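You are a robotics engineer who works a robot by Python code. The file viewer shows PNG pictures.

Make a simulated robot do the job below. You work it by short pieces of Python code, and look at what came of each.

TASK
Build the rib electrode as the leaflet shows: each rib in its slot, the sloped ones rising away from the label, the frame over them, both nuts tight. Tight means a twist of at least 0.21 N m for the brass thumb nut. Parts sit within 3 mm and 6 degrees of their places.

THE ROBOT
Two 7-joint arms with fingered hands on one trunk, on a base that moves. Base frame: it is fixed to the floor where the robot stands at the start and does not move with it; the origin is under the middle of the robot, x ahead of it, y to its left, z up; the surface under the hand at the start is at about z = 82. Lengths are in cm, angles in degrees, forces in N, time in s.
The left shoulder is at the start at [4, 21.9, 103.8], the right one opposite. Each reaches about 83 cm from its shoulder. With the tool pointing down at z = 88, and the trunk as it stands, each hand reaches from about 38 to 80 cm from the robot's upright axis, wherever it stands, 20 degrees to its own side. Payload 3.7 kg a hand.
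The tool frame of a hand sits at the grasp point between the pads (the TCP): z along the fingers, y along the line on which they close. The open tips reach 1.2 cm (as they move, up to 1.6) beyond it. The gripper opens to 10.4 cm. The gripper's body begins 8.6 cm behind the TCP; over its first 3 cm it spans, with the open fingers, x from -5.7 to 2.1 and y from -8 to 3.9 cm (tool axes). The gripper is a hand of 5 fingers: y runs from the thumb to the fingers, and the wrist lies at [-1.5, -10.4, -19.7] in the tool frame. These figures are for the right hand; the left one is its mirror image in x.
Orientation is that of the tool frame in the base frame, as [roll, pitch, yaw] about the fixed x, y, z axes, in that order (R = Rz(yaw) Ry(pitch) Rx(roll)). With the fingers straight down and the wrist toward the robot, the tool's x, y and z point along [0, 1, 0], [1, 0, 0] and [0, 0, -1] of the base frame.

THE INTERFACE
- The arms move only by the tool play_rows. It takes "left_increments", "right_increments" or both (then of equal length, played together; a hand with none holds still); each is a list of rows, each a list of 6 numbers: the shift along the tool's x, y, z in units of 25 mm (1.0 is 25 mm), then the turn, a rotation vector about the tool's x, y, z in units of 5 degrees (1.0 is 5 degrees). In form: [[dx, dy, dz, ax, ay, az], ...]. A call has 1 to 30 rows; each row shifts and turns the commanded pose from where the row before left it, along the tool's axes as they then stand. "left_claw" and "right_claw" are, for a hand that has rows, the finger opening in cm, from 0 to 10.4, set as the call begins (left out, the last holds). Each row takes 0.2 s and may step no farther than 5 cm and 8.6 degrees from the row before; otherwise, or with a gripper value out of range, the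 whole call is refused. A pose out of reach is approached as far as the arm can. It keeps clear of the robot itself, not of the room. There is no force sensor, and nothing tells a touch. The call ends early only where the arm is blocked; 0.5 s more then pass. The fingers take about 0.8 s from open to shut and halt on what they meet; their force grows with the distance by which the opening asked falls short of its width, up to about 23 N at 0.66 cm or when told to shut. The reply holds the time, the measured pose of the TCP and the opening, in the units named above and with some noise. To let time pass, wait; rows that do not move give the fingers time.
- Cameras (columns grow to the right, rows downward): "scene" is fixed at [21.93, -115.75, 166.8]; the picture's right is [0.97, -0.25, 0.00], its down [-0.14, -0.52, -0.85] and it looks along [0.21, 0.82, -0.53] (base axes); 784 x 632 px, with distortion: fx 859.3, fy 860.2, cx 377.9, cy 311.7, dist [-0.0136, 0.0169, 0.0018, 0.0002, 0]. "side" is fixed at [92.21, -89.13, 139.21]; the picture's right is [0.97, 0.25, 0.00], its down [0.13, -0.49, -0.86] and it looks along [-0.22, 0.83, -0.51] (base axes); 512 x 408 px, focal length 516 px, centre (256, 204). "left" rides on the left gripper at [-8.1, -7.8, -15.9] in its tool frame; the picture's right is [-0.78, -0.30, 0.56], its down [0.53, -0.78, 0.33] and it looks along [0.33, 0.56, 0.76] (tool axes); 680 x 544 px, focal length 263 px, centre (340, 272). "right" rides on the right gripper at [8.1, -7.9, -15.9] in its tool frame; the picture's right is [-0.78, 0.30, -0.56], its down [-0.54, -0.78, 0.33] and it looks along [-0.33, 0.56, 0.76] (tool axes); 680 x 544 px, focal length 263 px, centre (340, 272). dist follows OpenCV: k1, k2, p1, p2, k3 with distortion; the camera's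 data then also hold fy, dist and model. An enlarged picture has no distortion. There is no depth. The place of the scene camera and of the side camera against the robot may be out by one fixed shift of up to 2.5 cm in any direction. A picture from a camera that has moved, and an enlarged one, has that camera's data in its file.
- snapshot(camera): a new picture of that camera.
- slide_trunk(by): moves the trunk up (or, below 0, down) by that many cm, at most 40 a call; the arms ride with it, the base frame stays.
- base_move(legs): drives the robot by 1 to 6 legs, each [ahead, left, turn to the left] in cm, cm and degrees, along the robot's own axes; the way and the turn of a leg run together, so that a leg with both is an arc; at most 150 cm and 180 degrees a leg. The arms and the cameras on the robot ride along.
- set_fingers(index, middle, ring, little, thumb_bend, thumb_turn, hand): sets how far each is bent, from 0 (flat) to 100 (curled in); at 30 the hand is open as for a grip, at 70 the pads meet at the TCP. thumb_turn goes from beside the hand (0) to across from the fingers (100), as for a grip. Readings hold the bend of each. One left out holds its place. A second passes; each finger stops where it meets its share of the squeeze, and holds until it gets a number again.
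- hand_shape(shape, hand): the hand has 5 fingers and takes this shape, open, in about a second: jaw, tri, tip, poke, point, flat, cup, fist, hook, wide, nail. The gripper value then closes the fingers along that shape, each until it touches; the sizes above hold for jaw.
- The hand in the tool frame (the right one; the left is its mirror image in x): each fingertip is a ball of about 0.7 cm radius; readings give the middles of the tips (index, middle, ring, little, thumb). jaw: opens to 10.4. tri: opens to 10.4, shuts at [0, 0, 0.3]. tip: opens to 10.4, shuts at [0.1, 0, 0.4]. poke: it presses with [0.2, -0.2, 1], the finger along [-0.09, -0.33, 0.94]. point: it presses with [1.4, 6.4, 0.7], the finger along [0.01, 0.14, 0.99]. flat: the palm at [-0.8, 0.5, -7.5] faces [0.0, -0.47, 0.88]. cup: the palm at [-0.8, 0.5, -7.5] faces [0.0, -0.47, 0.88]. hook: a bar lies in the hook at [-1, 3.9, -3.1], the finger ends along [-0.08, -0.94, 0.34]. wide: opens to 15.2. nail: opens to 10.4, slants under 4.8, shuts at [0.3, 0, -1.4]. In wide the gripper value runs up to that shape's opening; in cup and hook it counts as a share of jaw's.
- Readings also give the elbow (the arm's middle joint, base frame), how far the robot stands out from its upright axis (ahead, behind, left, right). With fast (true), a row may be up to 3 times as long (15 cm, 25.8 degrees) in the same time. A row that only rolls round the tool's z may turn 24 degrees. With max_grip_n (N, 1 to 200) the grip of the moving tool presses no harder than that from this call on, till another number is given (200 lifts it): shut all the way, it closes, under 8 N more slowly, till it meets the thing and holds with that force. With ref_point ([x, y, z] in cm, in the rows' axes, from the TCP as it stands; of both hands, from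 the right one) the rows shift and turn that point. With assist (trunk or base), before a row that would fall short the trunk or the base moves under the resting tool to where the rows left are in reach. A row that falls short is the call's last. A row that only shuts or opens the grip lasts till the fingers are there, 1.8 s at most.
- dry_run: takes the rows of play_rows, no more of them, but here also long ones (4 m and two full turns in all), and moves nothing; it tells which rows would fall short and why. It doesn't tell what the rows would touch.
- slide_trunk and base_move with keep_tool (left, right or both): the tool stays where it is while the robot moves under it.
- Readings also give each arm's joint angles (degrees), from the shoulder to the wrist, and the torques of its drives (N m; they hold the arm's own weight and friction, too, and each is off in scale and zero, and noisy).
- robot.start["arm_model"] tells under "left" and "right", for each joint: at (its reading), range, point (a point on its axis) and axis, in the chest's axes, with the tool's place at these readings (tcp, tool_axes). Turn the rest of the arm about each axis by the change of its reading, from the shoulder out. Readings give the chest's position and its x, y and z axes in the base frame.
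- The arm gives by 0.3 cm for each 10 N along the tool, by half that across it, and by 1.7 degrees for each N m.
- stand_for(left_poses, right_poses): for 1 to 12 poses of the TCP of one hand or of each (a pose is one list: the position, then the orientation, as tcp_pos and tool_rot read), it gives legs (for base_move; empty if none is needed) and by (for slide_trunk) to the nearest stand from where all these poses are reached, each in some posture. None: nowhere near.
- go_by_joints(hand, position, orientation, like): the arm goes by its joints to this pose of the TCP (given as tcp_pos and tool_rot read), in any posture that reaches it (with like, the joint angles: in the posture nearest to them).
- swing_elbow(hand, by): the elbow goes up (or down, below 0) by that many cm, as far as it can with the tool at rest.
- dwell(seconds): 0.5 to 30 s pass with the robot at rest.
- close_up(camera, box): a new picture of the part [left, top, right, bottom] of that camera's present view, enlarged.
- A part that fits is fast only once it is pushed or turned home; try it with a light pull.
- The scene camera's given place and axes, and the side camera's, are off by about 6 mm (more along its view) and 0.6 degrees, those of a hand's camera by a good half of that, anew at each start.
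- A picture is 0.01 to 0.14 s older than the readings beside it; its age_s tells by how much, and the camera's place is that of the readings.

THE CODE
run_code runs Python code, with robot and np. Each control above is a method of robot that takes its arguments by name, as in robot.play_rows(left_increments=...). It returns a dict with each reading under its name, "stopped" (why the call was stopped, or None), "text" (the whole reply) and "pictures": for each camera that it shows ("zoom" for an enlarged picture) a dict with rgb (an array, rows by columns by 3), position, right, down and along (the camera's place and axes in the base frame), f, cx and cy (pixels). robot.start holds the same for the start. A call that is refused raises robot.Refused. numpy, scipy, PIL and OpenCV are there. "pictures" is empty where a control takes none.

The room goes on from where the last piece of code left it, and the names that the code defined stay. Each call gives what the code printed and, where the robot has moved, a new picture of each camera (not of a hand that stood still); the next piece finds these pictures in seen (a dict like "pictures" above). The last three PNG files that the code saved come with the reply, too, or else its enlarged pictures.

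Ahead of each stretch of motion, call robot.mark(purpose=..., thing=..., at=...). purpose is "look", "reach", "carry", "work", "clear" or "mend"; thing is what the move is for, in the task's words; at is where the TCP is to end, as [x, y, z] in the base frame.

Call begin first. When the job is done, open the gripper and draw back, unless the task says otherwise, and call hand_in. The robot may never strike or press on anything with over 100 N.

Request:
begin()

```text
The code runs in /workdir/runs/start0.
time: 0.0
left_tcp_pos: [52.62, 31.22, 105.54]
left_tool_rot: [-179.9, 0.0, 89.9]
left_grip_width: 10.36
left_shape: jaw
left_bend: [30.0, 30.0, 30.0, 30.0, 30.0, 97.0]
left_fingertips: [[-0.61, 5.8, 0.26], [1.13, 5.95, 0.4], [2.74, 5.97, -0.01], [4.37, 5.68, -1.91], [-0.11, -5.88, 0.18]]
left_joint angles: [81.9, 44.0, -31.5, 93.1, 58.1, -111.8, 26.3]
left_joint torques: [13.26, 0.96, 4.9, 1.33, -0.31, 0.7, 0.03]
left_elbow: [27.86, 43.05, 102.18]
right_tcp_pos: [50.2, -17.28, 109.75]
right_tool_rot: [-179.8, 0.0, 90.0]
right_grip_width: 10.34
right_shape: jaw
right_bend: [30.0, 30.0, 30.0, 30.0, 30.0, 97.0]
right_fingertips: [[0.72, 5.8, 0.3], [-1.12, 5.9, 0.36], [-2.8, 5.87, 0.02], [-4.29, 5.64, -1.9], [0.02, -5.93, 0.23]]
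right_joint angles: [101.3, 35.1, -54.2, 95.7, -110.1, 110.9, -129.8]
right_joint torques: [14.85, -0.39, 4.99, -0.16, -0.44, -0.62, 0.03]
right_elbow: [30.17, -39.01, 110.06]
trunk travel left (down, up): [-27.5, 19.6]
robot x, y, heading: [-0.09, 0.12, -0.1]
stands out: [60.2, 40.9, 51.1, 46.6]
chest position: [0.2, 0.08, 103.68]
chest axes: [[1.0, 0.0, -0.002], [0.0, 1.0, -0.0005], [0.002, 0.0005, 1.0]]
at 0 s; pictures: scene, right, left, side
```

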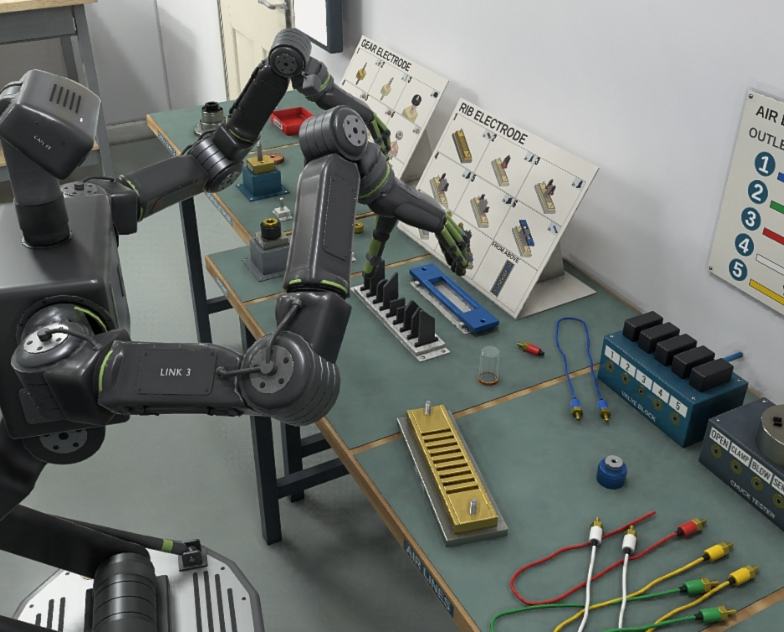

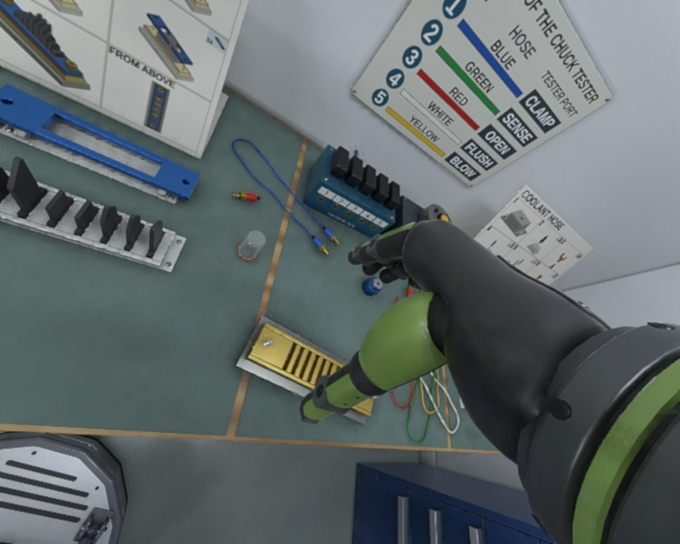

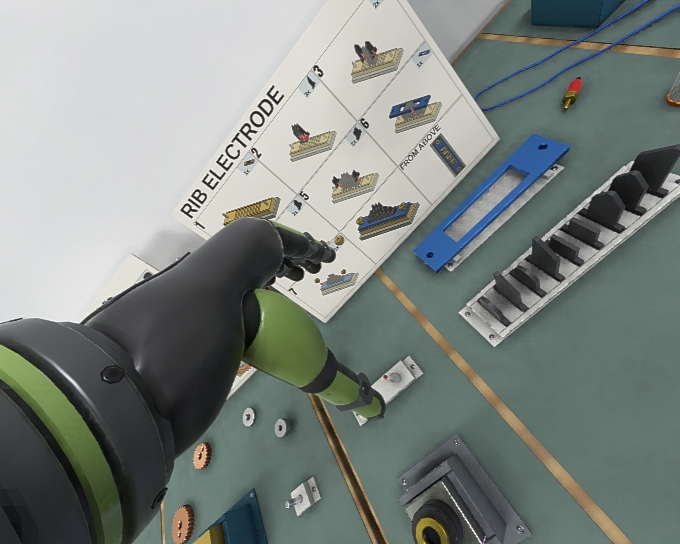

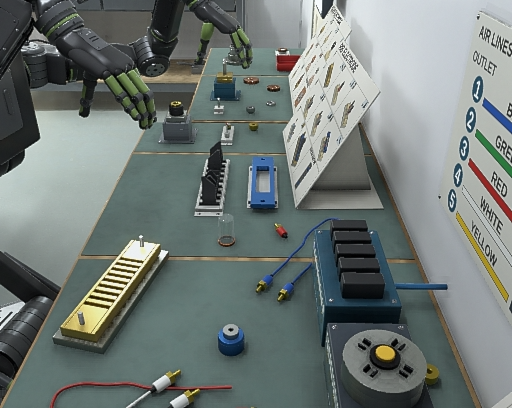

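```python
from PIL import Image
import numpy as np, cv2
def sv(p,name):
    Image.fromarray(p['rgb']).save(name)
def cu(cam,box,name):
    r=robot.close_up(camera=cam,box=box); p=r['pictures']['zoom']; sv(p,name); return p
print(robot.start.keys())
for k,p in robot.start['pictures'].items():
    print(k,{a:b for a,b in p.items() if a!='rgb'})
z1=cu('scene',[400,90,610,330],'a.png')
z2=cu('left',[170,0,510,320],'b.png')
z3=cu('scene',[340,240,520,370],'c.png')
print(z1['rgb'].shape,{a:b for a,b in z1.items() if a!='rgb'})
print(robot.start['arm_model'])
```

```text
dict_keys(['stopped', 'text', 'time', 'left_tcp_pos', 'left_tool_rot', 'left_grip_width', 'left_shape', 'left_bend', 'left_fingertips', 'left_joint angles', 'left_joint torques', 'left_elbow', 'right_tcp_pos', 'right_tool_rot', 'right_grip_width', 'right_shape', 'right_bend', 'right_fingertips', 'right_joint angles', 'right_joint torques', 'right_elbow', 'trunk travel left (down, up)', 'robot x, y, heading', 'stands out', 'chest position', 'chest axes', 'pictures', 'arm_model'])
scene {'position': array([  21.93, -115.75,  166.8 ]), 'right': array([ 0.9672, -0.2539,  0.    ]), 'down': array([-0.1357, -0.517 , -0.8451]), 'along': array([ 0.2146,  0.8174, -0.5346]), 'f': 859.3, 'cx': 377.9, 'cy': 311.7, 'fy': 860.2, 'dist': array([-0.0136,  0.0169,  0.0018,  0.0002,  0.    ]), 'model': 'radial', 'age_s': 0.023}
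right {'position': array([ 42.21,  -9.03, 125.51]), 'right': array([ 0.297 , -0.776 ,  0.5564]), 'down': array([-0.7771, -0.535 , -0.3315]), 'along': array([ 0.5549, -0.334 , -0.762 ]), 'f': 263.2, 'cx': 340.0, 'cy': 272.0, 'age_s': 0.045}
left {'position': array([ 44.84,  22.85, 121.5 ]), 'right': array([-0.2974, -0.7762, -0.556 ]), 'down': array([-0.7772,  0.5351, -0.3313]), 'along': array([ 0.5547,  0.3336, -0.7623]), 'f': 263.2, 'cx': 340.0, 'cy': 272.0, 'age_s': 0.029}
side {'position': array([ 92.21, -89.13, 139.21]), 'right': array([0.9677, 0.2521, 0.    ]), 'down': array([ 0.1279, -0.491 , -0.8617]), 'along': array([-0.2172,  0.8339, -0.5074]), 'f': 516.0, 'cx': 256.0, 'cy': 204.0, 'age_s': 0.017}
(636, 784, 3) {'position': array([  21.93, -115.75,  166.8 ]), 'right': array([ 0.9672, -0.2539,  0.    ]), 'down': array([-0.1357, -0.517 , -0.8451]), 'along': array([ 0.2146,  0.8174, -0.5346]), 'f': 2273.7, 'cx': 54.8, 'cy': 587.8, 'age_s': 0.023}
{'left': {'at': [81.9, 44.04, -31.49, 93.08, 58.13, -111.77, 26.35], 'range': [[-66.0, 170.0], [-23.0, 147.0], [-147.0, 147.0], [2.0, 144.0], [-164.0, 164.0], [-115.0, 115.0], [-172.0, 172.0]], 'point': [[3.79, 15.01, 0.07], [3.79, 21.86, 0.08], [10.57, 28.48, -0.87], [27.33, 43.16, -1.49], [32.92, 40.65, 5.87], [41.66, 32.43, 21.76], [44.98, 32.43, 17.38]], 'axis': [[0.0, -1.0, -0.0005], [0.1389, -0.0005, 0.9903], [-0.7118, -0.6953, 0.0995], [0.5146, -0.6127, -0.5999], [-0.4391, 0.4126, -0.7981], [-0.3538, -0.8959, -0.2686], [-0.6041, -0.0004, 0.7969]], 'slides': [False, False, False, False, False, False, False], 'tcp': [52.16, 30.94, 2.07], 'tool_axes': [[0.0001, 1.0, 0.0005], [1.0, -0.0001, 0.0029], [0.0029, 0.0005, -1.0]]}, 'right': {'at': [101.28, 35.13, -54.25, 95.69, -110.13, 110.89, -129.83], 'range': [[-66.0, 170.0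], [-23.0, 147.0], [-147.0, 147.0], [2.0, 144.0], [-164.0, 164.0], [-115.0, 115.0], [-172.0, 172.0]], 'point': [[3.79, -15.11, 0.06], [3.79, -21.97, 0.06], [11.42, -27.44, 1.59], [29.91, -38.9, 6.5], [34.02, -33.19, 13.01], [39.22, -18.91, 25.87], [42.54, -18.91, 21.49]], 'axis': [[0.0, -1.0, -0.0005], [0.1976, 0.0005, -0.9803], [0.8017, -0.5756, 0.1613], [-0.49, -0.4782, 0.7289], [0.2613, 0.7171, 0.6462], [-0.6122, 0.6406, -0.4634], [0.604, 0.0007, -0.797]], 'slides': [False, False, False, False, False, False, False], 'tcp': [49.72, -17.4, 6.18], 'tool_axes': [[-0.0003, 1.0, 0.0006], [1.0, 0.0003, 0.0028], [0.0028, 0.0006, -1.0]]}}
at 0 s; pictures: a.png, b.png, c.png
```

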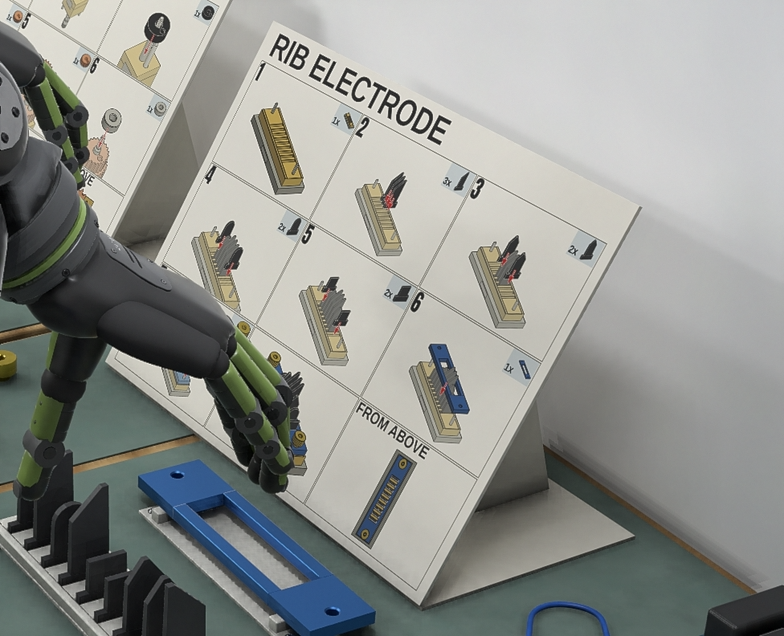

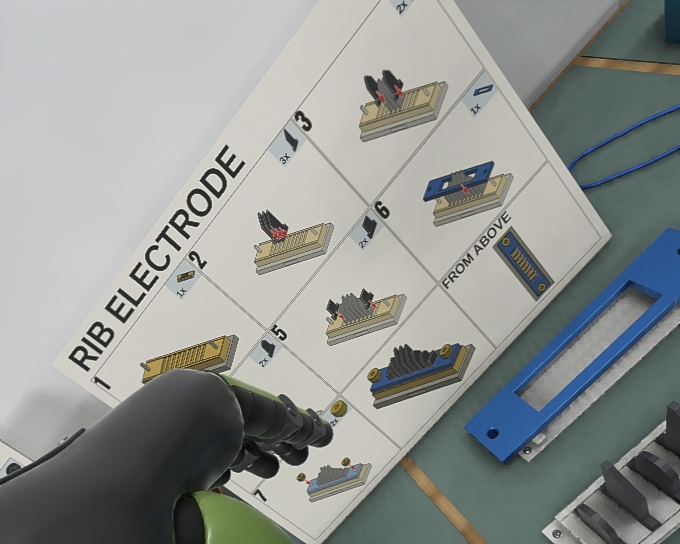

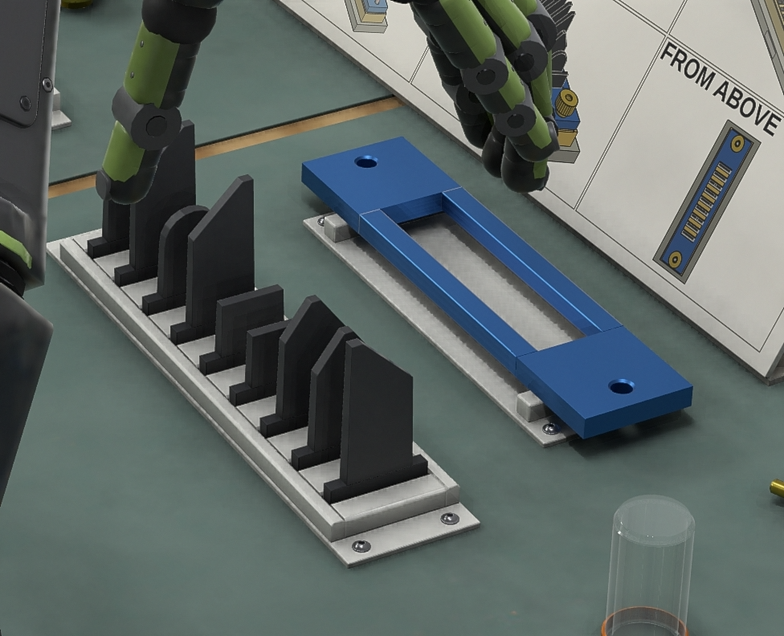

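```python
a=cu('left',[275,105,365,177],'a.png')
b=cu('left',[335,25,425,97],'b.png')
c=cu('left',[315,155,395,219],'c.png')
```

```text
at 0 s; pictures: a.png, b.png, c.png
```

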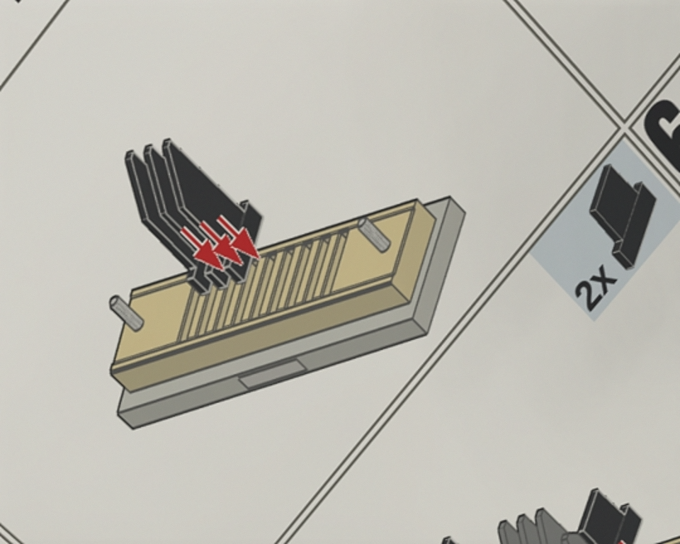

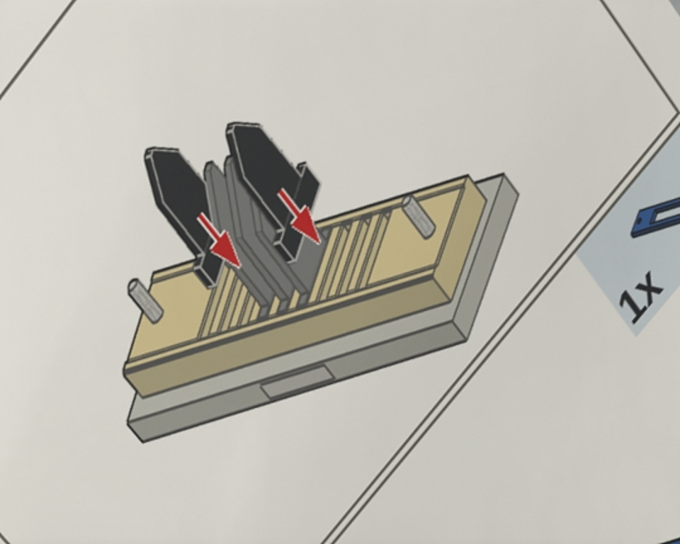

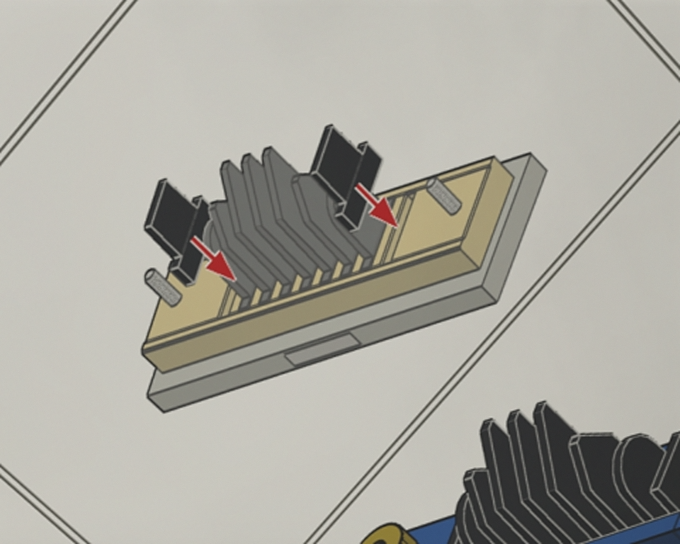

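```python
a=cu('left',[350,185,430,249],'a.png')
b=cu('left',[300,230,380,304],'b.png')
c=cu('left',[205,160,295,232],'c.png')
```

```text
at 0 s; pictures: a.png, b.png, c.png
```

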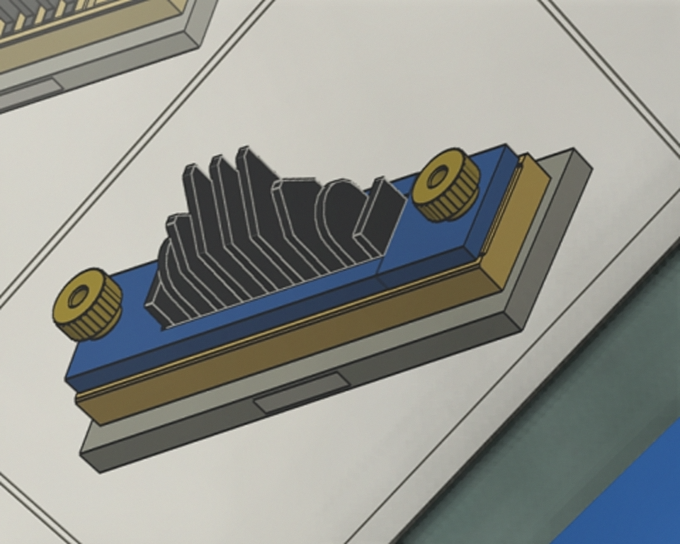

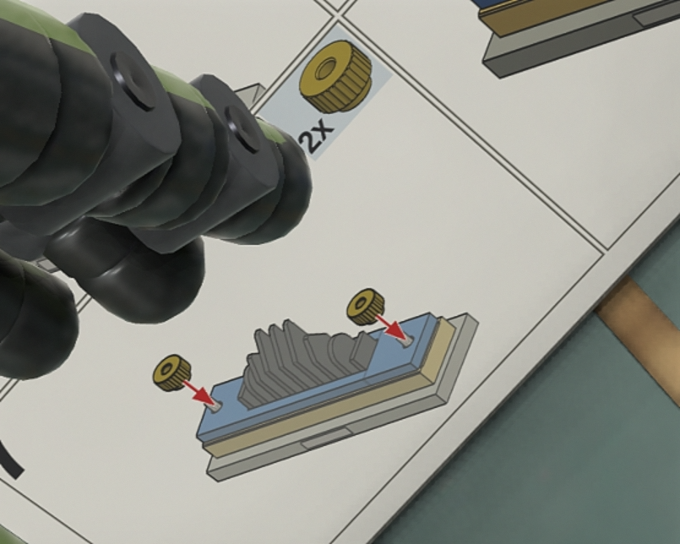

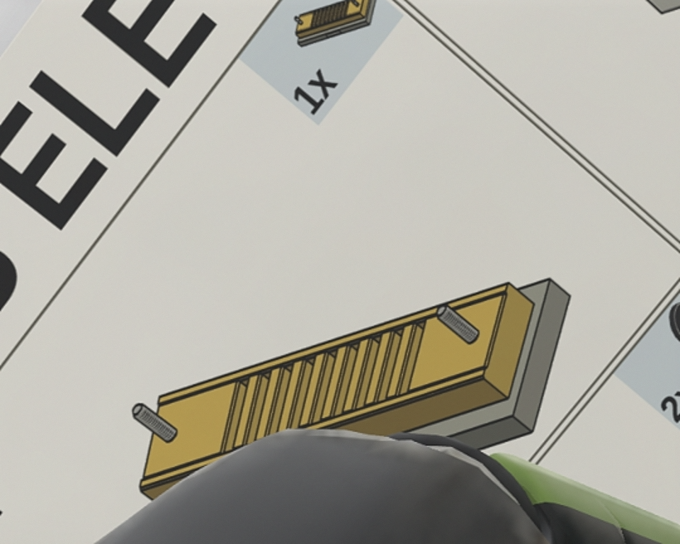

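```python
a=cu('scene',[440,110,570,215],'a.png')
b=cu('scene',[410,160,540,265],'b.png')
c=cu('scene',[470,200,570,310],'c.png')
```

```text
at 0 s; pictures: a.png, b.png, c.png
```

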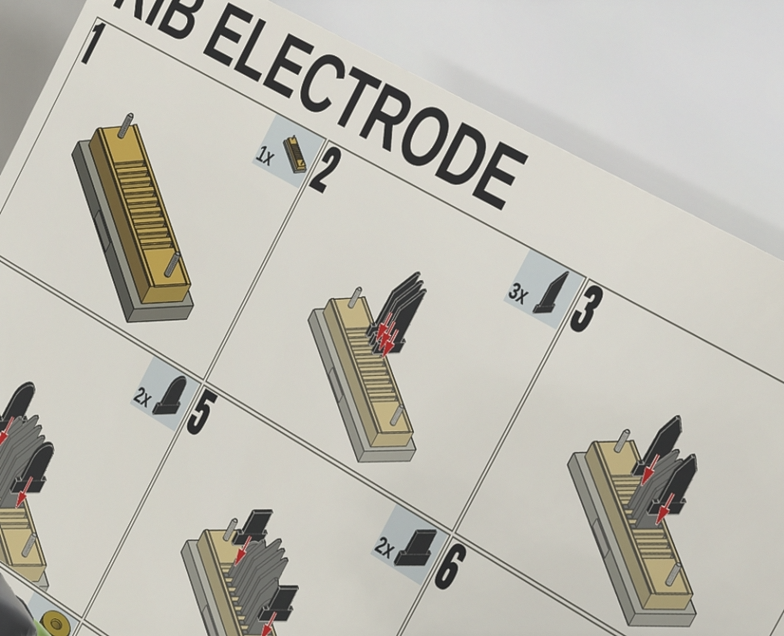

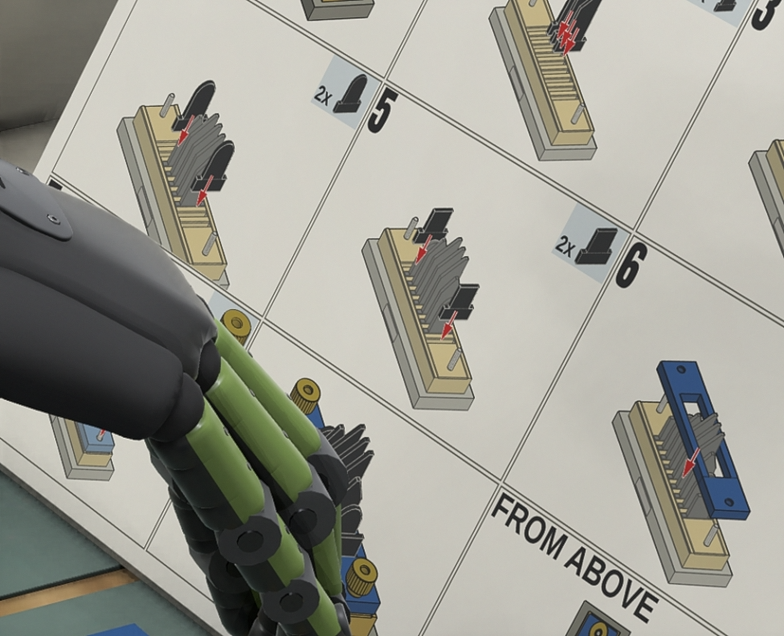

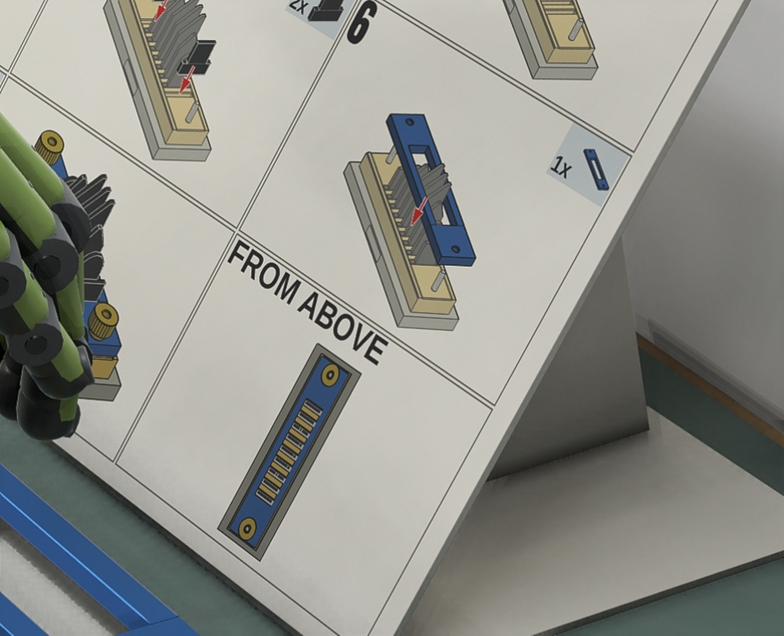

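```python
a=cu('scene',[380,390,550,550],'a.png')
b=cu('side',[30,220,200,360],'b.png')
c=cu('side',[150,60,320,220],'c.png')
```

```text
at 0 s; pictures: a.png, b.png, c.png
```

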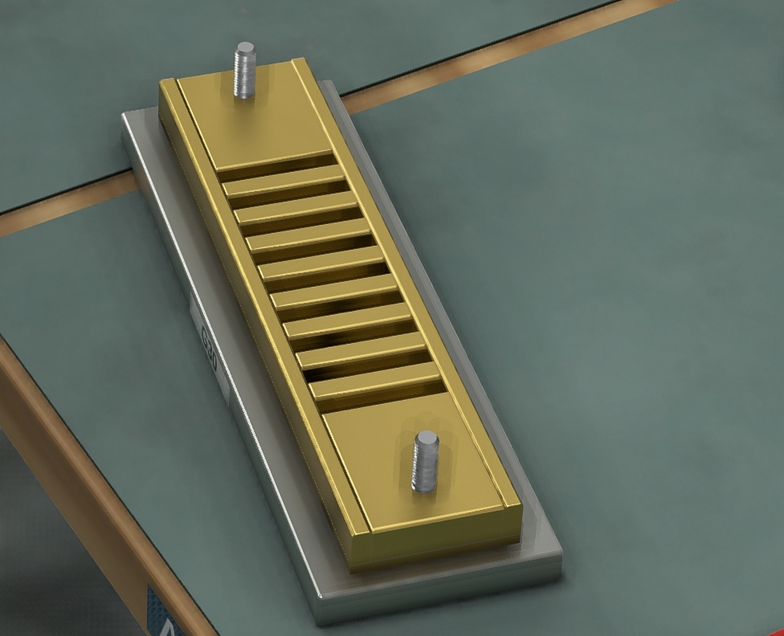

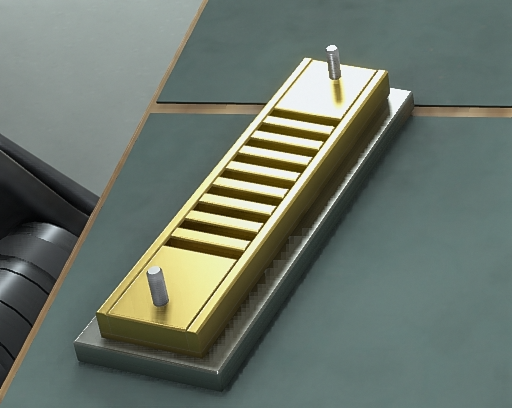

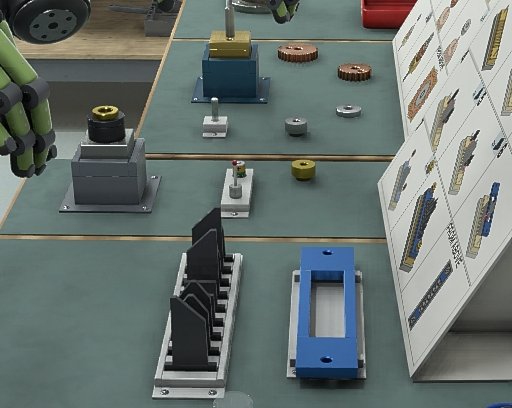

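```python
a=cu('right',[225,300,385,428],'a.png')
b=cu('right',[0,130,200,290],'b.png')
c=cu('left',[450,130,680,360],'c.png')
```

```text
at 0 s; pictures: a.png, b.png, c.png
```

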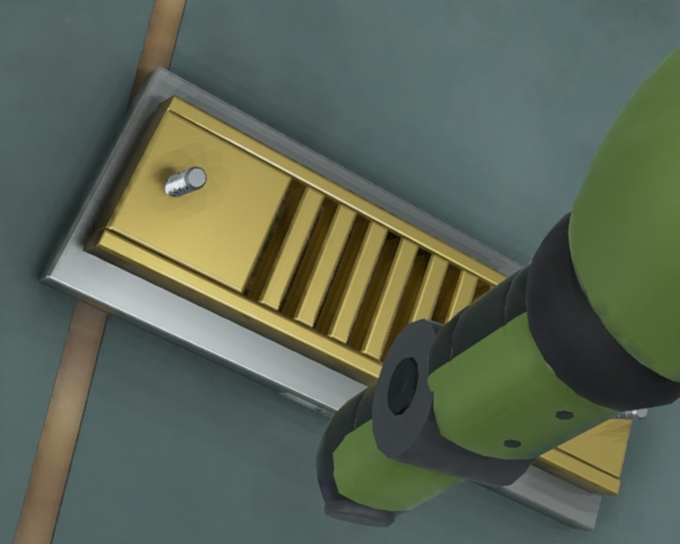

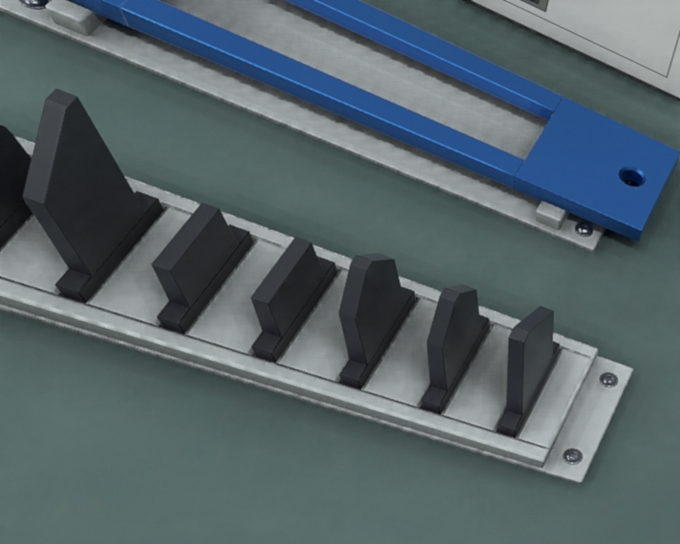

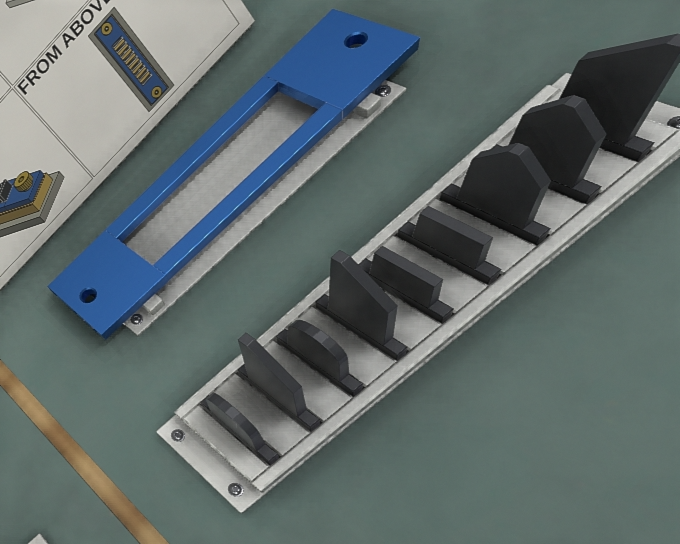

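```python
a=cu('side',[200,85,290,157],'a.png')
b=cu('side',[320,300,470,408],'b.png')
c=cu('left',[300,320,480,480],'c.png')
```

```text
at 0 s; pictures: a.png, b.png, c.png
```

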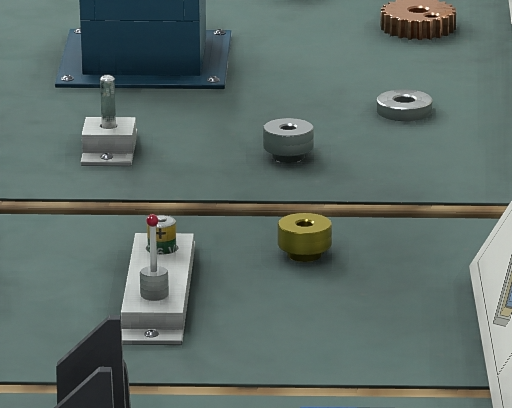

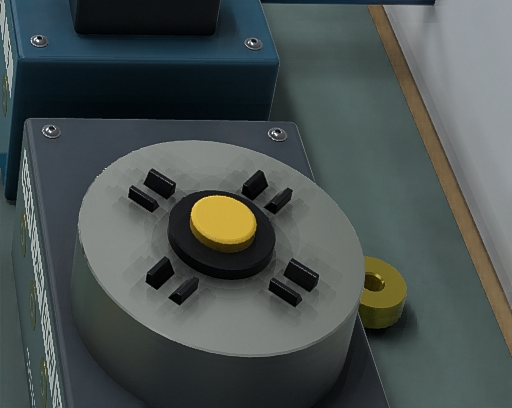

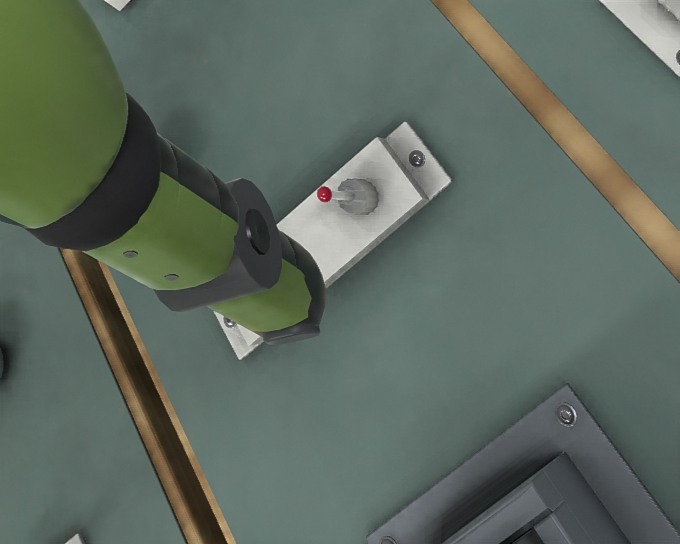

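```python
S=robot.start['pictures']
def ray(p,u,v):
    fy=p.get('fy',p['f'])
    x=(u-p['cx'])/p['f']; y=(v-p['cy'])/fy
    if 'dist' in p and p['dist'] is not None:
        K=np.array([[p['f'],0,p['cx']],[0,fy,p['cy']],[0,0,1]])
        x,y=cv2.undistortPoints(np.array([[[u,v]]],float),K,np.array(p['dist'])).ravel()
    d=x*np.array(p['right'])+y*np.array(p['down'])+np.array(p['along'])
    return np.array(p['position'],float),d/np.linalg.norm(d)
def onz(p,u,v,z):
    o,d=ray(p,u,v); return o+d*(z-o[2])/d[2]
def proj(p,X):
    X=np.array(X,float)-p['position']
    z=X@p['along']; x=X@p['right']/z; y=X@p['down']/z
    if 'dist' in p and p['dist'] is not None:
        k1,k2,p1,p2,k3=p['dist']; r2=x*x+y*y; s=1+k1*r2+k2*r2*r2+k3*r2**3
        x,y=x*s+2*p1*x*y+p2*(r2+2*x*x), y*s+p1*(r2+2*y*y)+2*p2*x*y
    return np.stack([p['cx']+p['f']*x,p['cy']+p.get('fy',p['f'])*y],-1)
def tri(obs):
    A=np.zeros((3,3));b=np.zeros(3);R=[]
    for p,u,v in obs:
        o,d=ray(p,u,v);M=np.eye(3)-np.outer(d,d);A+=M;b+=M@o;R.append((o,M))
    X=np.linalg.solve(A,b)
    return X,[round(float(np.linalg.norm(M@(X-o))),2) for o,M in R]
np.set_printoptions(precision=2,suppress=True,linewidth=160)
Hs=cu('scene',[380,390,550,550],'t.png'); Hd=cu('side',[30,220,200,360],'t.png'); Hr=cu('right',[225,300,385,428],'t.png')
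print('stud far',tri([(Hs,246,47),(Hd,332,48),(Hr,196,177)]))
print('stud near',tri([(Hs,428,437),(Hd,154,270),(Hr,643,413)]))
print('stud far',tri([(Hs,246,47),(Hd,332,48)]))
print('stud near',tri([(Hs,428,437),(Hd,154,270)]))
print('corner',tri([(Hs,160,80),(Hd,305,58),(Hr,86,248)]))
print('corner',tri([(Hs,304,58),(Hd,388,71),(Hr,174,97)]))
print('corner',tri([(Hs,353,535),(Hd,97,315),(Hr,619,492)]))
print('corner',tri([(Hs,522,505),(Hd,197,333)]))
print('nut1',onz(S['side'],253.6,124,84), 'nut2',onz(S['side'],432,372,84))
print('rack',onz(S['side'],210,215,82),onz(S['side'],222,160,82))
print('frame',onz(S['side'],262,201,84),onz(S['side'],263,160,84))
for u,v in [(0,0)]:
    pass
a=cu('right',[400,180,480,244],'a.png')
b=cu('scene',[320,190,420,270],'b.png')
c=cu('side',[405,345,465,393],'c.png')
```

```text
stud far (array([ 53.49, -20.05,  87.2 ]), [1.27, 0.53, 0.92])
stud near (array([ 53.33, -40.94,  87.35]), [0.97, 0.29, 0.87])
stud far (array([ 54.11, -22.12,  88.83]), [0.01, 0.01])
stud near (array([ 53.93, -41.84,  88.4 ]), [0.18, 0.18])
corner (array([ 50.52, -18.32,  84.87]), [1.45, 0.52, 1.09])
corner (array([ 56.33, -18.57,  84.97]), [1.29, 0.54, 0.93])
corner (array([ 50.55, -42.36,  85.08]), [0.84, 0.21, 0.75])
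corner (array([ 56.7 , -43.32,  86.21]), [0.25, 0.25])
nut1 [56.54 45.11 84.  ] nut2 [103.04 -35.88  84.  ]
rack [59.49 -1.98 82.  ] [53.73 24.14 82.  ]
frame [69.5   3.15 84.  ] [64.86 22.73 84.  ]
at 0 s; pictures: a.png, b.png, c.png
```

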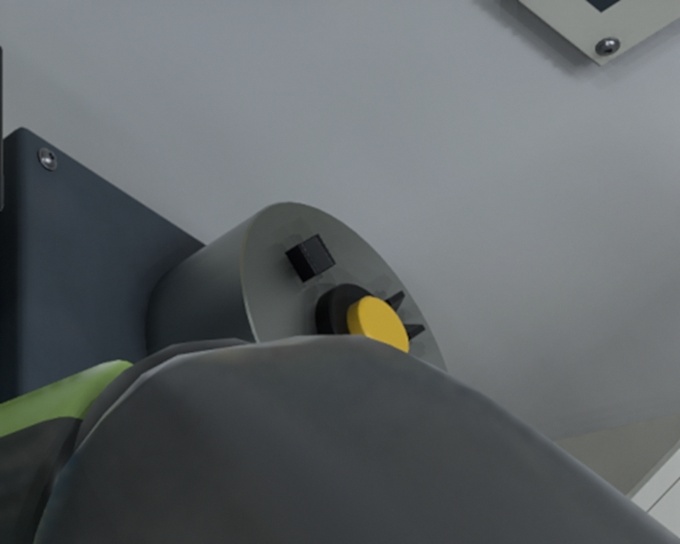

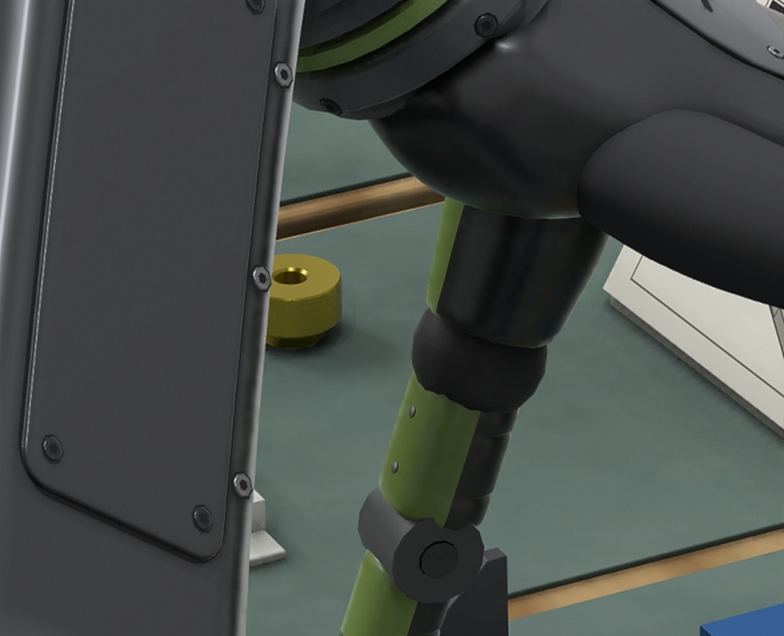

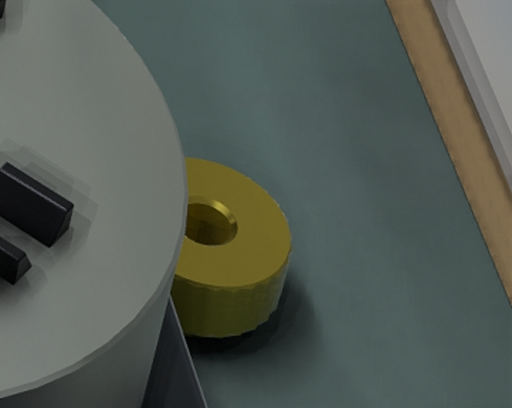

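```python
Z={}
def zz(key,cam,box,name=None):
    p=cu(cam,box,name or key+'.png'); p['cam']=cam; Z[key]=p; return p
zz('s_rack','scene',[345,255,505,375])
zz('d_rack','side',[185,135,290,222])
zz('r_rack','right',[110,150,220,280])
```

```text
at 0 s; pictures: s_rack.png, d_rack.png, r_rack.png
```

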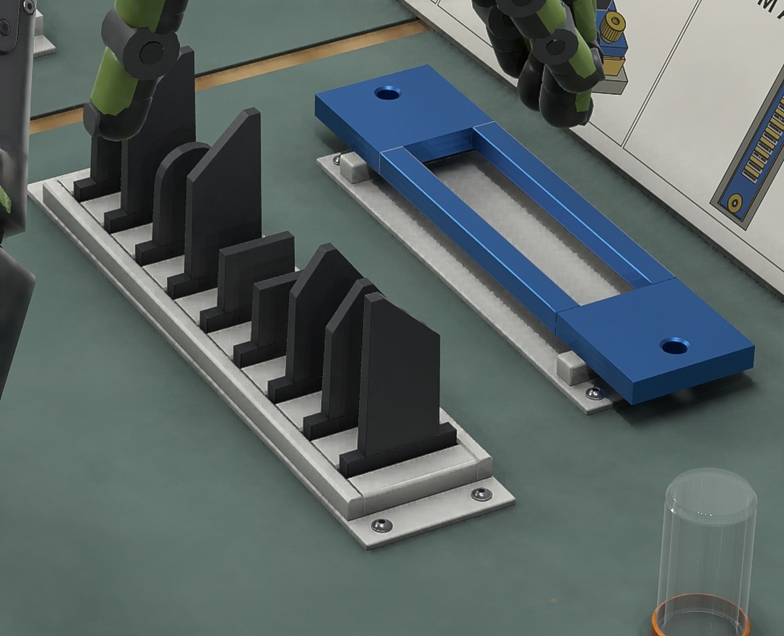

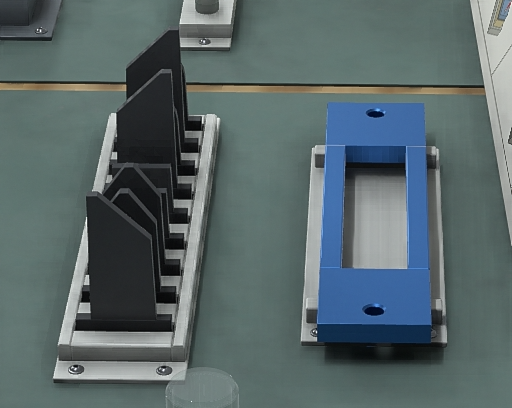

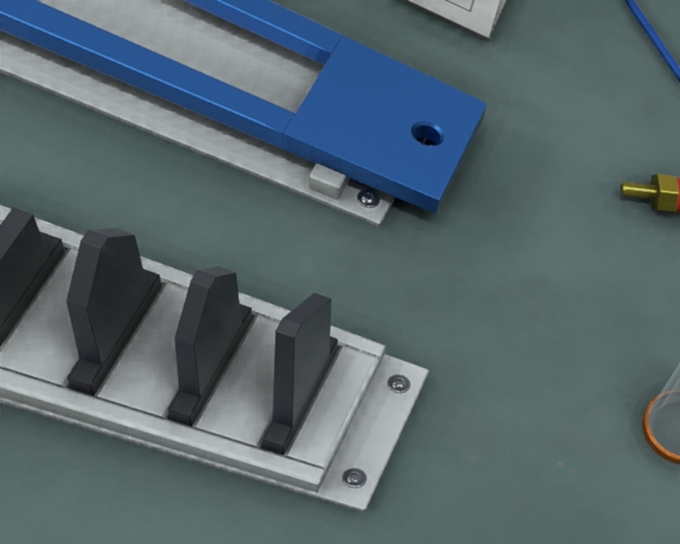

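```python
zz('l_rack1','left',[400,230,560,358])
zz('l_rack2','left',[510,110,680,246])
zz('r_rack2','right',[0,70,130,250])
```

```text
at 0 s; pictures: l_rack1.png, l_rack2.png, r_rack2.png
```

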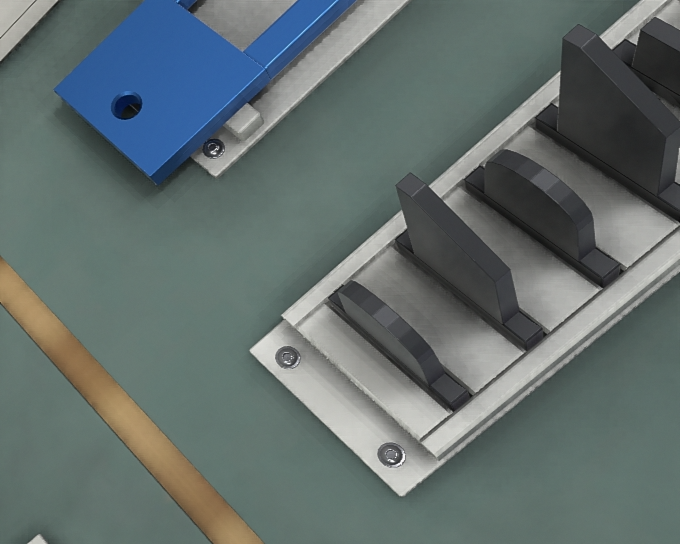

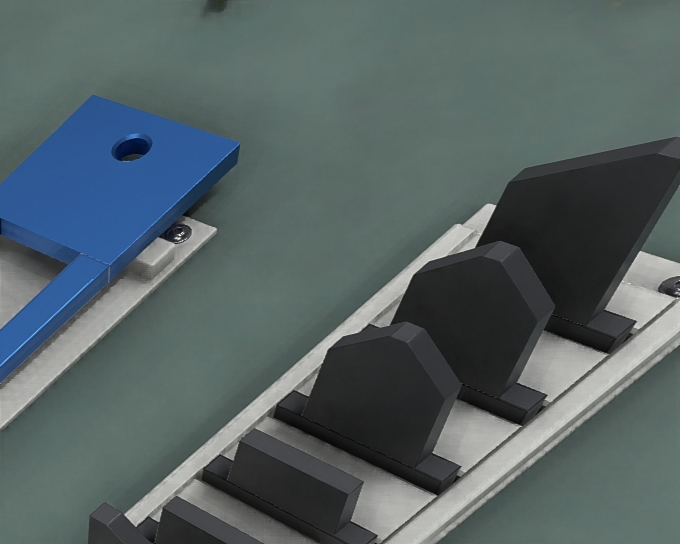

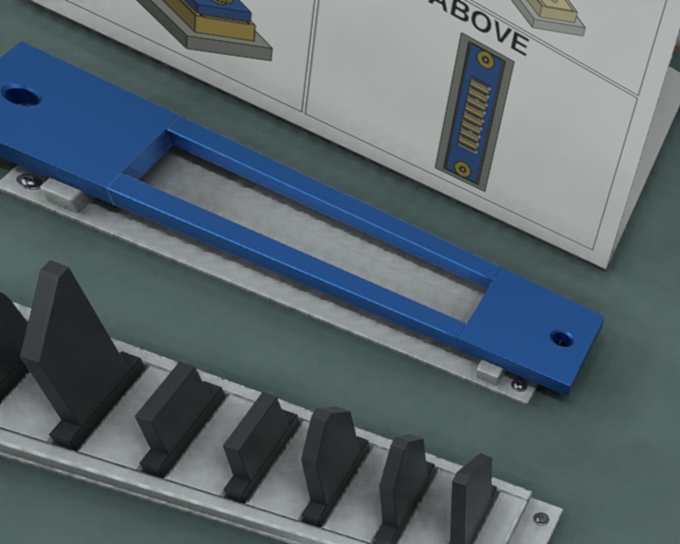

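```python
zz('s_valve','scene',[580,300,784,540])
zz('d_valve','side',[300,200,512,408])
zz('r_valve','right',[290,130,470,274])
```

```text
at 0 s; pictures: s_valve.png, d_valve.png, r_valve.png
```

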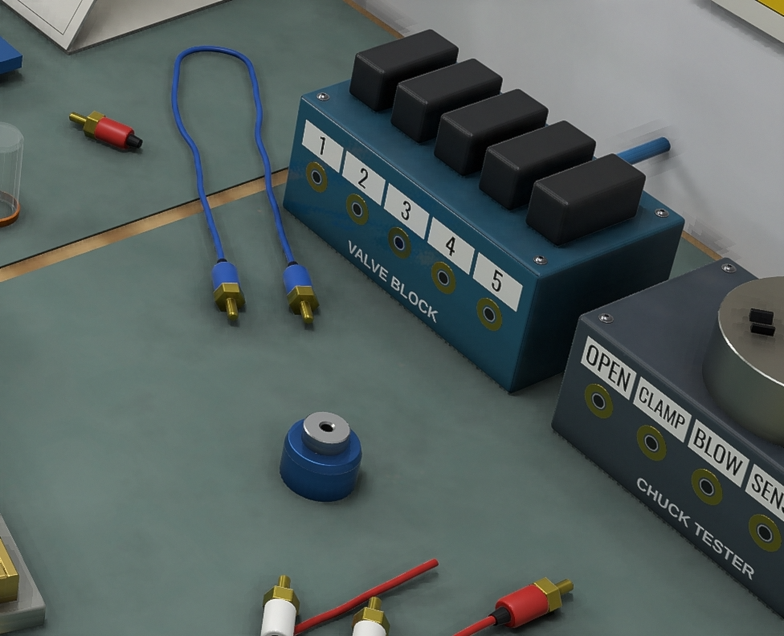

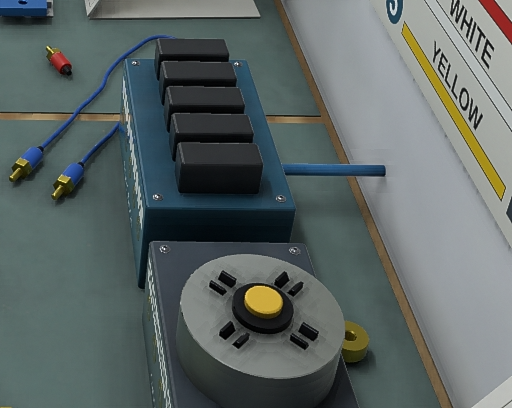

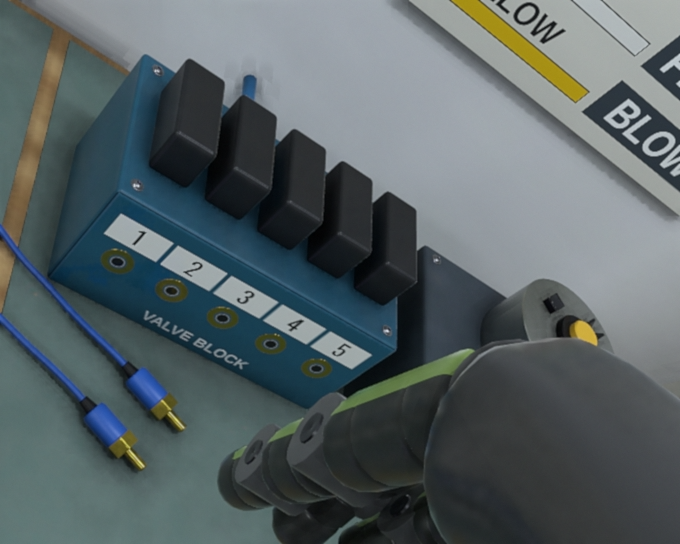

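```python
from scipy.optimize import least_squares
from scipy.spatial.transform import Rotation as Rot
for k,p,c in [('Hs',Hs,'scene'),('Hd',Hd,'side'),('Hr',Hr,'right')]:
    p['cam']=c; Z[k]=p
for c in S: 
    S[c]['cam']=c; Z['S'+c]=S[c]
OBS=[]
def ob(key,**kw):
    for n,(u,v) in kw.items(): OBS.append((key,n,u,v))
ob('Hs',studF=(246,47),studN=(428,437),hFL=(160,80),hFR=(304,58),hNL=(353,535),hNR=(522,505))
ob('Hd',studF=(332,48),studN=(154,270),hFL=(305,58),hFR=(388,71),hNL=(97,315),hNR=(197,333))
ob('Hr',studF=(196,177),hFL=(86,248),hFR=(174,97),hNL=(619,492))
ob('s_rack',rsNL=(381.5,524),rsNR=(481.5,493),fhF=(387,92.5),fhN=(674.5,346),fNL=(634,383),fNR=(755,346),fFL=(315,94),fFR=(428,65),fsN=(595,392),rpNL=(367,547),rpNR=(515,500),rpFL=(27,186))
ob('d_rack',rsNL=(76,369),rsNR=(164,370),fhF=(375,113),fhN=(373.5,309.5),fNL=(317.5,324),fNR=(432,325),fFL=(327.5,102.5),fFR=(424.5,103),rpNL=(53,379),probeS=(205,41))
ob('r_rack',rsNL=(354,477),rsNR=(399,383),fhN=(427.5,133),fNL=(440,199),fNR=(487,103),fsN=(368,198),rpNL=(365,509),rpNR=(429,370),leafC=(490,38))
ob('r_rack2',fhF=(21,95),fhN=(562,338),fFR=(22,42),fNL=(571,386),fNR=(604,316),fsF=(29,180),fsN=(519,384),rsNR=(541,518),leafC=(605,268))
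ob('l_rack1',fhF=(126.5,105),fFR=(54,90),fFL=(153,177),fsF=(213,148),rsFR=(287.5,357),rsFL=(391,455),rpFL=(402,495))
ob('l_rack2',fhN=(132,147),fNR=(94,95),fNL=(240,143),fsN=(178,233))
ob('s_valve',vFL=(323,96),vNL=(541,260),vNR=(661,212),cFL=(605,318),cFR=(729,268),blue=(326.5,427),v1=(316,177),v5=(489.5,314),leafC=(68,50),plug1=(233,319),plug2=(308,323))
ob('d_valve',vFL=(134,63),vFR=(236,64),vNL=(157.5,198),vNR=(280.5,198.5),cFL=(164,249),cFR=(295,250),plug1=(12,180),plug2=(55,198))
ob('r_valve',vFL=(137,185),vFR=(158,70),vNL=(387,330),cFR=(436,259),v1=(117.5,262),v5=(316.5,368.5),plug1=(142,467),plug2=(183,428))
ob('Sside',blue=(231,330)); ob('Sright',blue=(376.5,284.5))
ob('Sleft',probeS=(412.3,366.8))
CAMS=['scene','side','left','right']
def corr(p,par):
    # par: shift along cam axes(3, cm), rotvec in cam axes (deg)
    R=np.stack([p['right'],p['down'],p['along']],1).astype(float)
    U,_,Vt=np.linalg.svd(R); R=U@Vt
    q=dict(p); q['position']=np.array(p['position'])+R@par[:3]
    R2=R@Rot.from_rotvec(np.radians(par[3:6])).as_matrix()
    q['right'],q['down'],q['along']=R2.T
    return q
def bundle():
    names=sorted({o[1] for o in OBS}); names=[n for n in names if len({Z[o[0]]['cam'] for o in OBS if o[1]==n})>1]
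    X0=[tri([(Z[k],u,v) for k,m,u,v in OBS if m==n])[0] for n in names]
    ob_=[o for o in OBS if o[1] in names]
    def res(x,det=False):
        cp={c:x[6*i:6*i+6] for i,c in enumerate(CAMS)}; X=x[27:].reshape(-1,3); sh=x[24:27]
        Q={k:corr(Z[k],cp[Z[k]['cam']]) for k in {o[0] for o in ob_}}
        r=[]
        for k,n,u,v in ob_: r+=list((proj(Q[k],X[names.index(n)])-[u,v])/1.0)
        if det: return np.array(r).reshape(-1,2)
        for c in CAMS:
            if c in('scene','side'):
                R=np.stack([S[c]['right'],S[c]['down'],S[c]['along']],1)
                r+=list((cp[c][:3]-R.T@sh)/[.4,.4,.7])+list(cp[c][3:]/.4)
            else: r+=list(cp[c][:3]/.22)+list(cp[c][3:]/.25)
        r+=list(sh/1.5)
        return np.array(r)
    s=least_squares(res,np.r_[np.zeros(27),np.ravel(X0)],loss='soft_l1',f_scale=2)
    e=res(s.x,True); print('rms',np.sqrt((e**2).mean()))
    for o,ee in zip(ob_,e):
        if np.abs(ee).max()>2: print(o,ee)
    return {c:s.x[6*i:6*i+6] for i,c in enumerate(CAMS)},dict(zip(names,s.x[27:].reshape(-1,3))),s.x[24:27]
CP,PT,sh=bundle()
print(CP,sh)
for n in PT: print(n,PT[n])
```

```text
rms 0.6995641221593364
('Hs', 'hFL', 160, 80) [-6.18  0.62]
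('Hs', 'hNL', 353, 535) [2.07 0.52]
('Hd', 'hNL', 97, 315) [-0.08 -2.04]
{'scene': array([-0.32, -1.21,  0.26, -0.37, -0.9 , -0.2 ]), 'side': array([ 0.16, -1.23, -0.97, -0.29,  0.08,  0.08]), 'left': array([0.03, 0.01, 0.01, 0.01, 0.07, 0.08]), 'right': array([ 0.01, -0.01, -0.  ,  0.14, -0.23,  0.23])} [-0.04  0.45  1.13]
blue [ 74.72 -35.64  85.36]
cFL [ 89.79 -36.07  90.04]
cFR [ 98.63 -33.97  90.04]
fFL [62.03 24.73 84.33]
fFR [67.12 26.01 84.26]
fNL [67.57  2.24 84.22]
fNR [72.58  3.45 84.22]
fhF [64.87 24.14 84.34]
fhN [69.75  4.1  84.27]
fsF [62.6  22.58 82.54]
fsN [66.97  4.48 82.47]
hFL [ 49.61 -17.46  85.08]
hFR [ 55.46 -17.74  85.23]
hNL [ 49.72 -41.43  85.26]
hNR [ 55.42 -41.43  85.21]
leafC [76.81  5.7  82.51]
plug1 [ 75.53 -23.32  82.65]
plug2 [ 79.62 -24.67  82.65]
probeS [52.06 34.59 82.53]
rpFL [50.08 23.78 82.43]
rpNL [56.36 -2.4  82.32]
rpNR [62.16 -1.   82.3 ]
rsNL [57.14 -1.49 82.47]
rsNR [61.05 -0.56 82.47]
studF [ 52.64 -19.2   87.47]
studN [ 52.57 -39.97  87.53]
v1 [ 83.85 -16.06  86.04]
v5 [ 87.29 -30.12  86.02]
vFL [ 84.47 -14.25  90.61]
vFR [ 93.2  -12.13  90.62]
vNL [ 88.71 -31.44  90.55]
vNR [ 97.48 -29.23  90.54]
at 0 s; pictures: none, as the robot has not moved
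```

```python
def C(k): 
    p=Z[k] if isinstance(k,str) else k
    return corr(p,CP[p['cam']])
def T(*obs): return tri([(C(k),u,v) for k,u,v in obs])
for n,a,b in [('topL',(87,197),(368,300)),('topR',(99,197),(384,298)),('shR',(151,237),(440,337)),('bR',(157,321),(440,437)),('bL',(91,319),(365,456)),('fR',(172,321),(457,433)),('fL',(76,319),(348,461))]:
    print(n,T(('d_rack',*a),('s_rack',*b)))
zz('s_rib','scene',[385,295,465,360])
zz('d_rib','side',[185,165,245,218])
zz('r_rib','right',[120,205,190,275])
```

```text
topL (array([57.21,  1.01, 90.09]), [0.04, 0.04])
topR (array([57.78,  1.  , 90.13]), [0.0, 0.0])
shR (array([59.97,  1.42, 88.04]), [0.1, 0.1])
bR (array([60.1 ,  1.41, 83.74]), [0.03, 0.03])
bL (array([57.15,  0.7 , 83.86]), [0.01, 0.01])
fR (array([60.77,  1.55, 83.73]), [0.05, 0.05])
fL (array([56.48,  0.53, 83.87]), [0.02, 0.02])
at 0 s; pictures: s_rib.png, d_rib.png, r_rib.png
```

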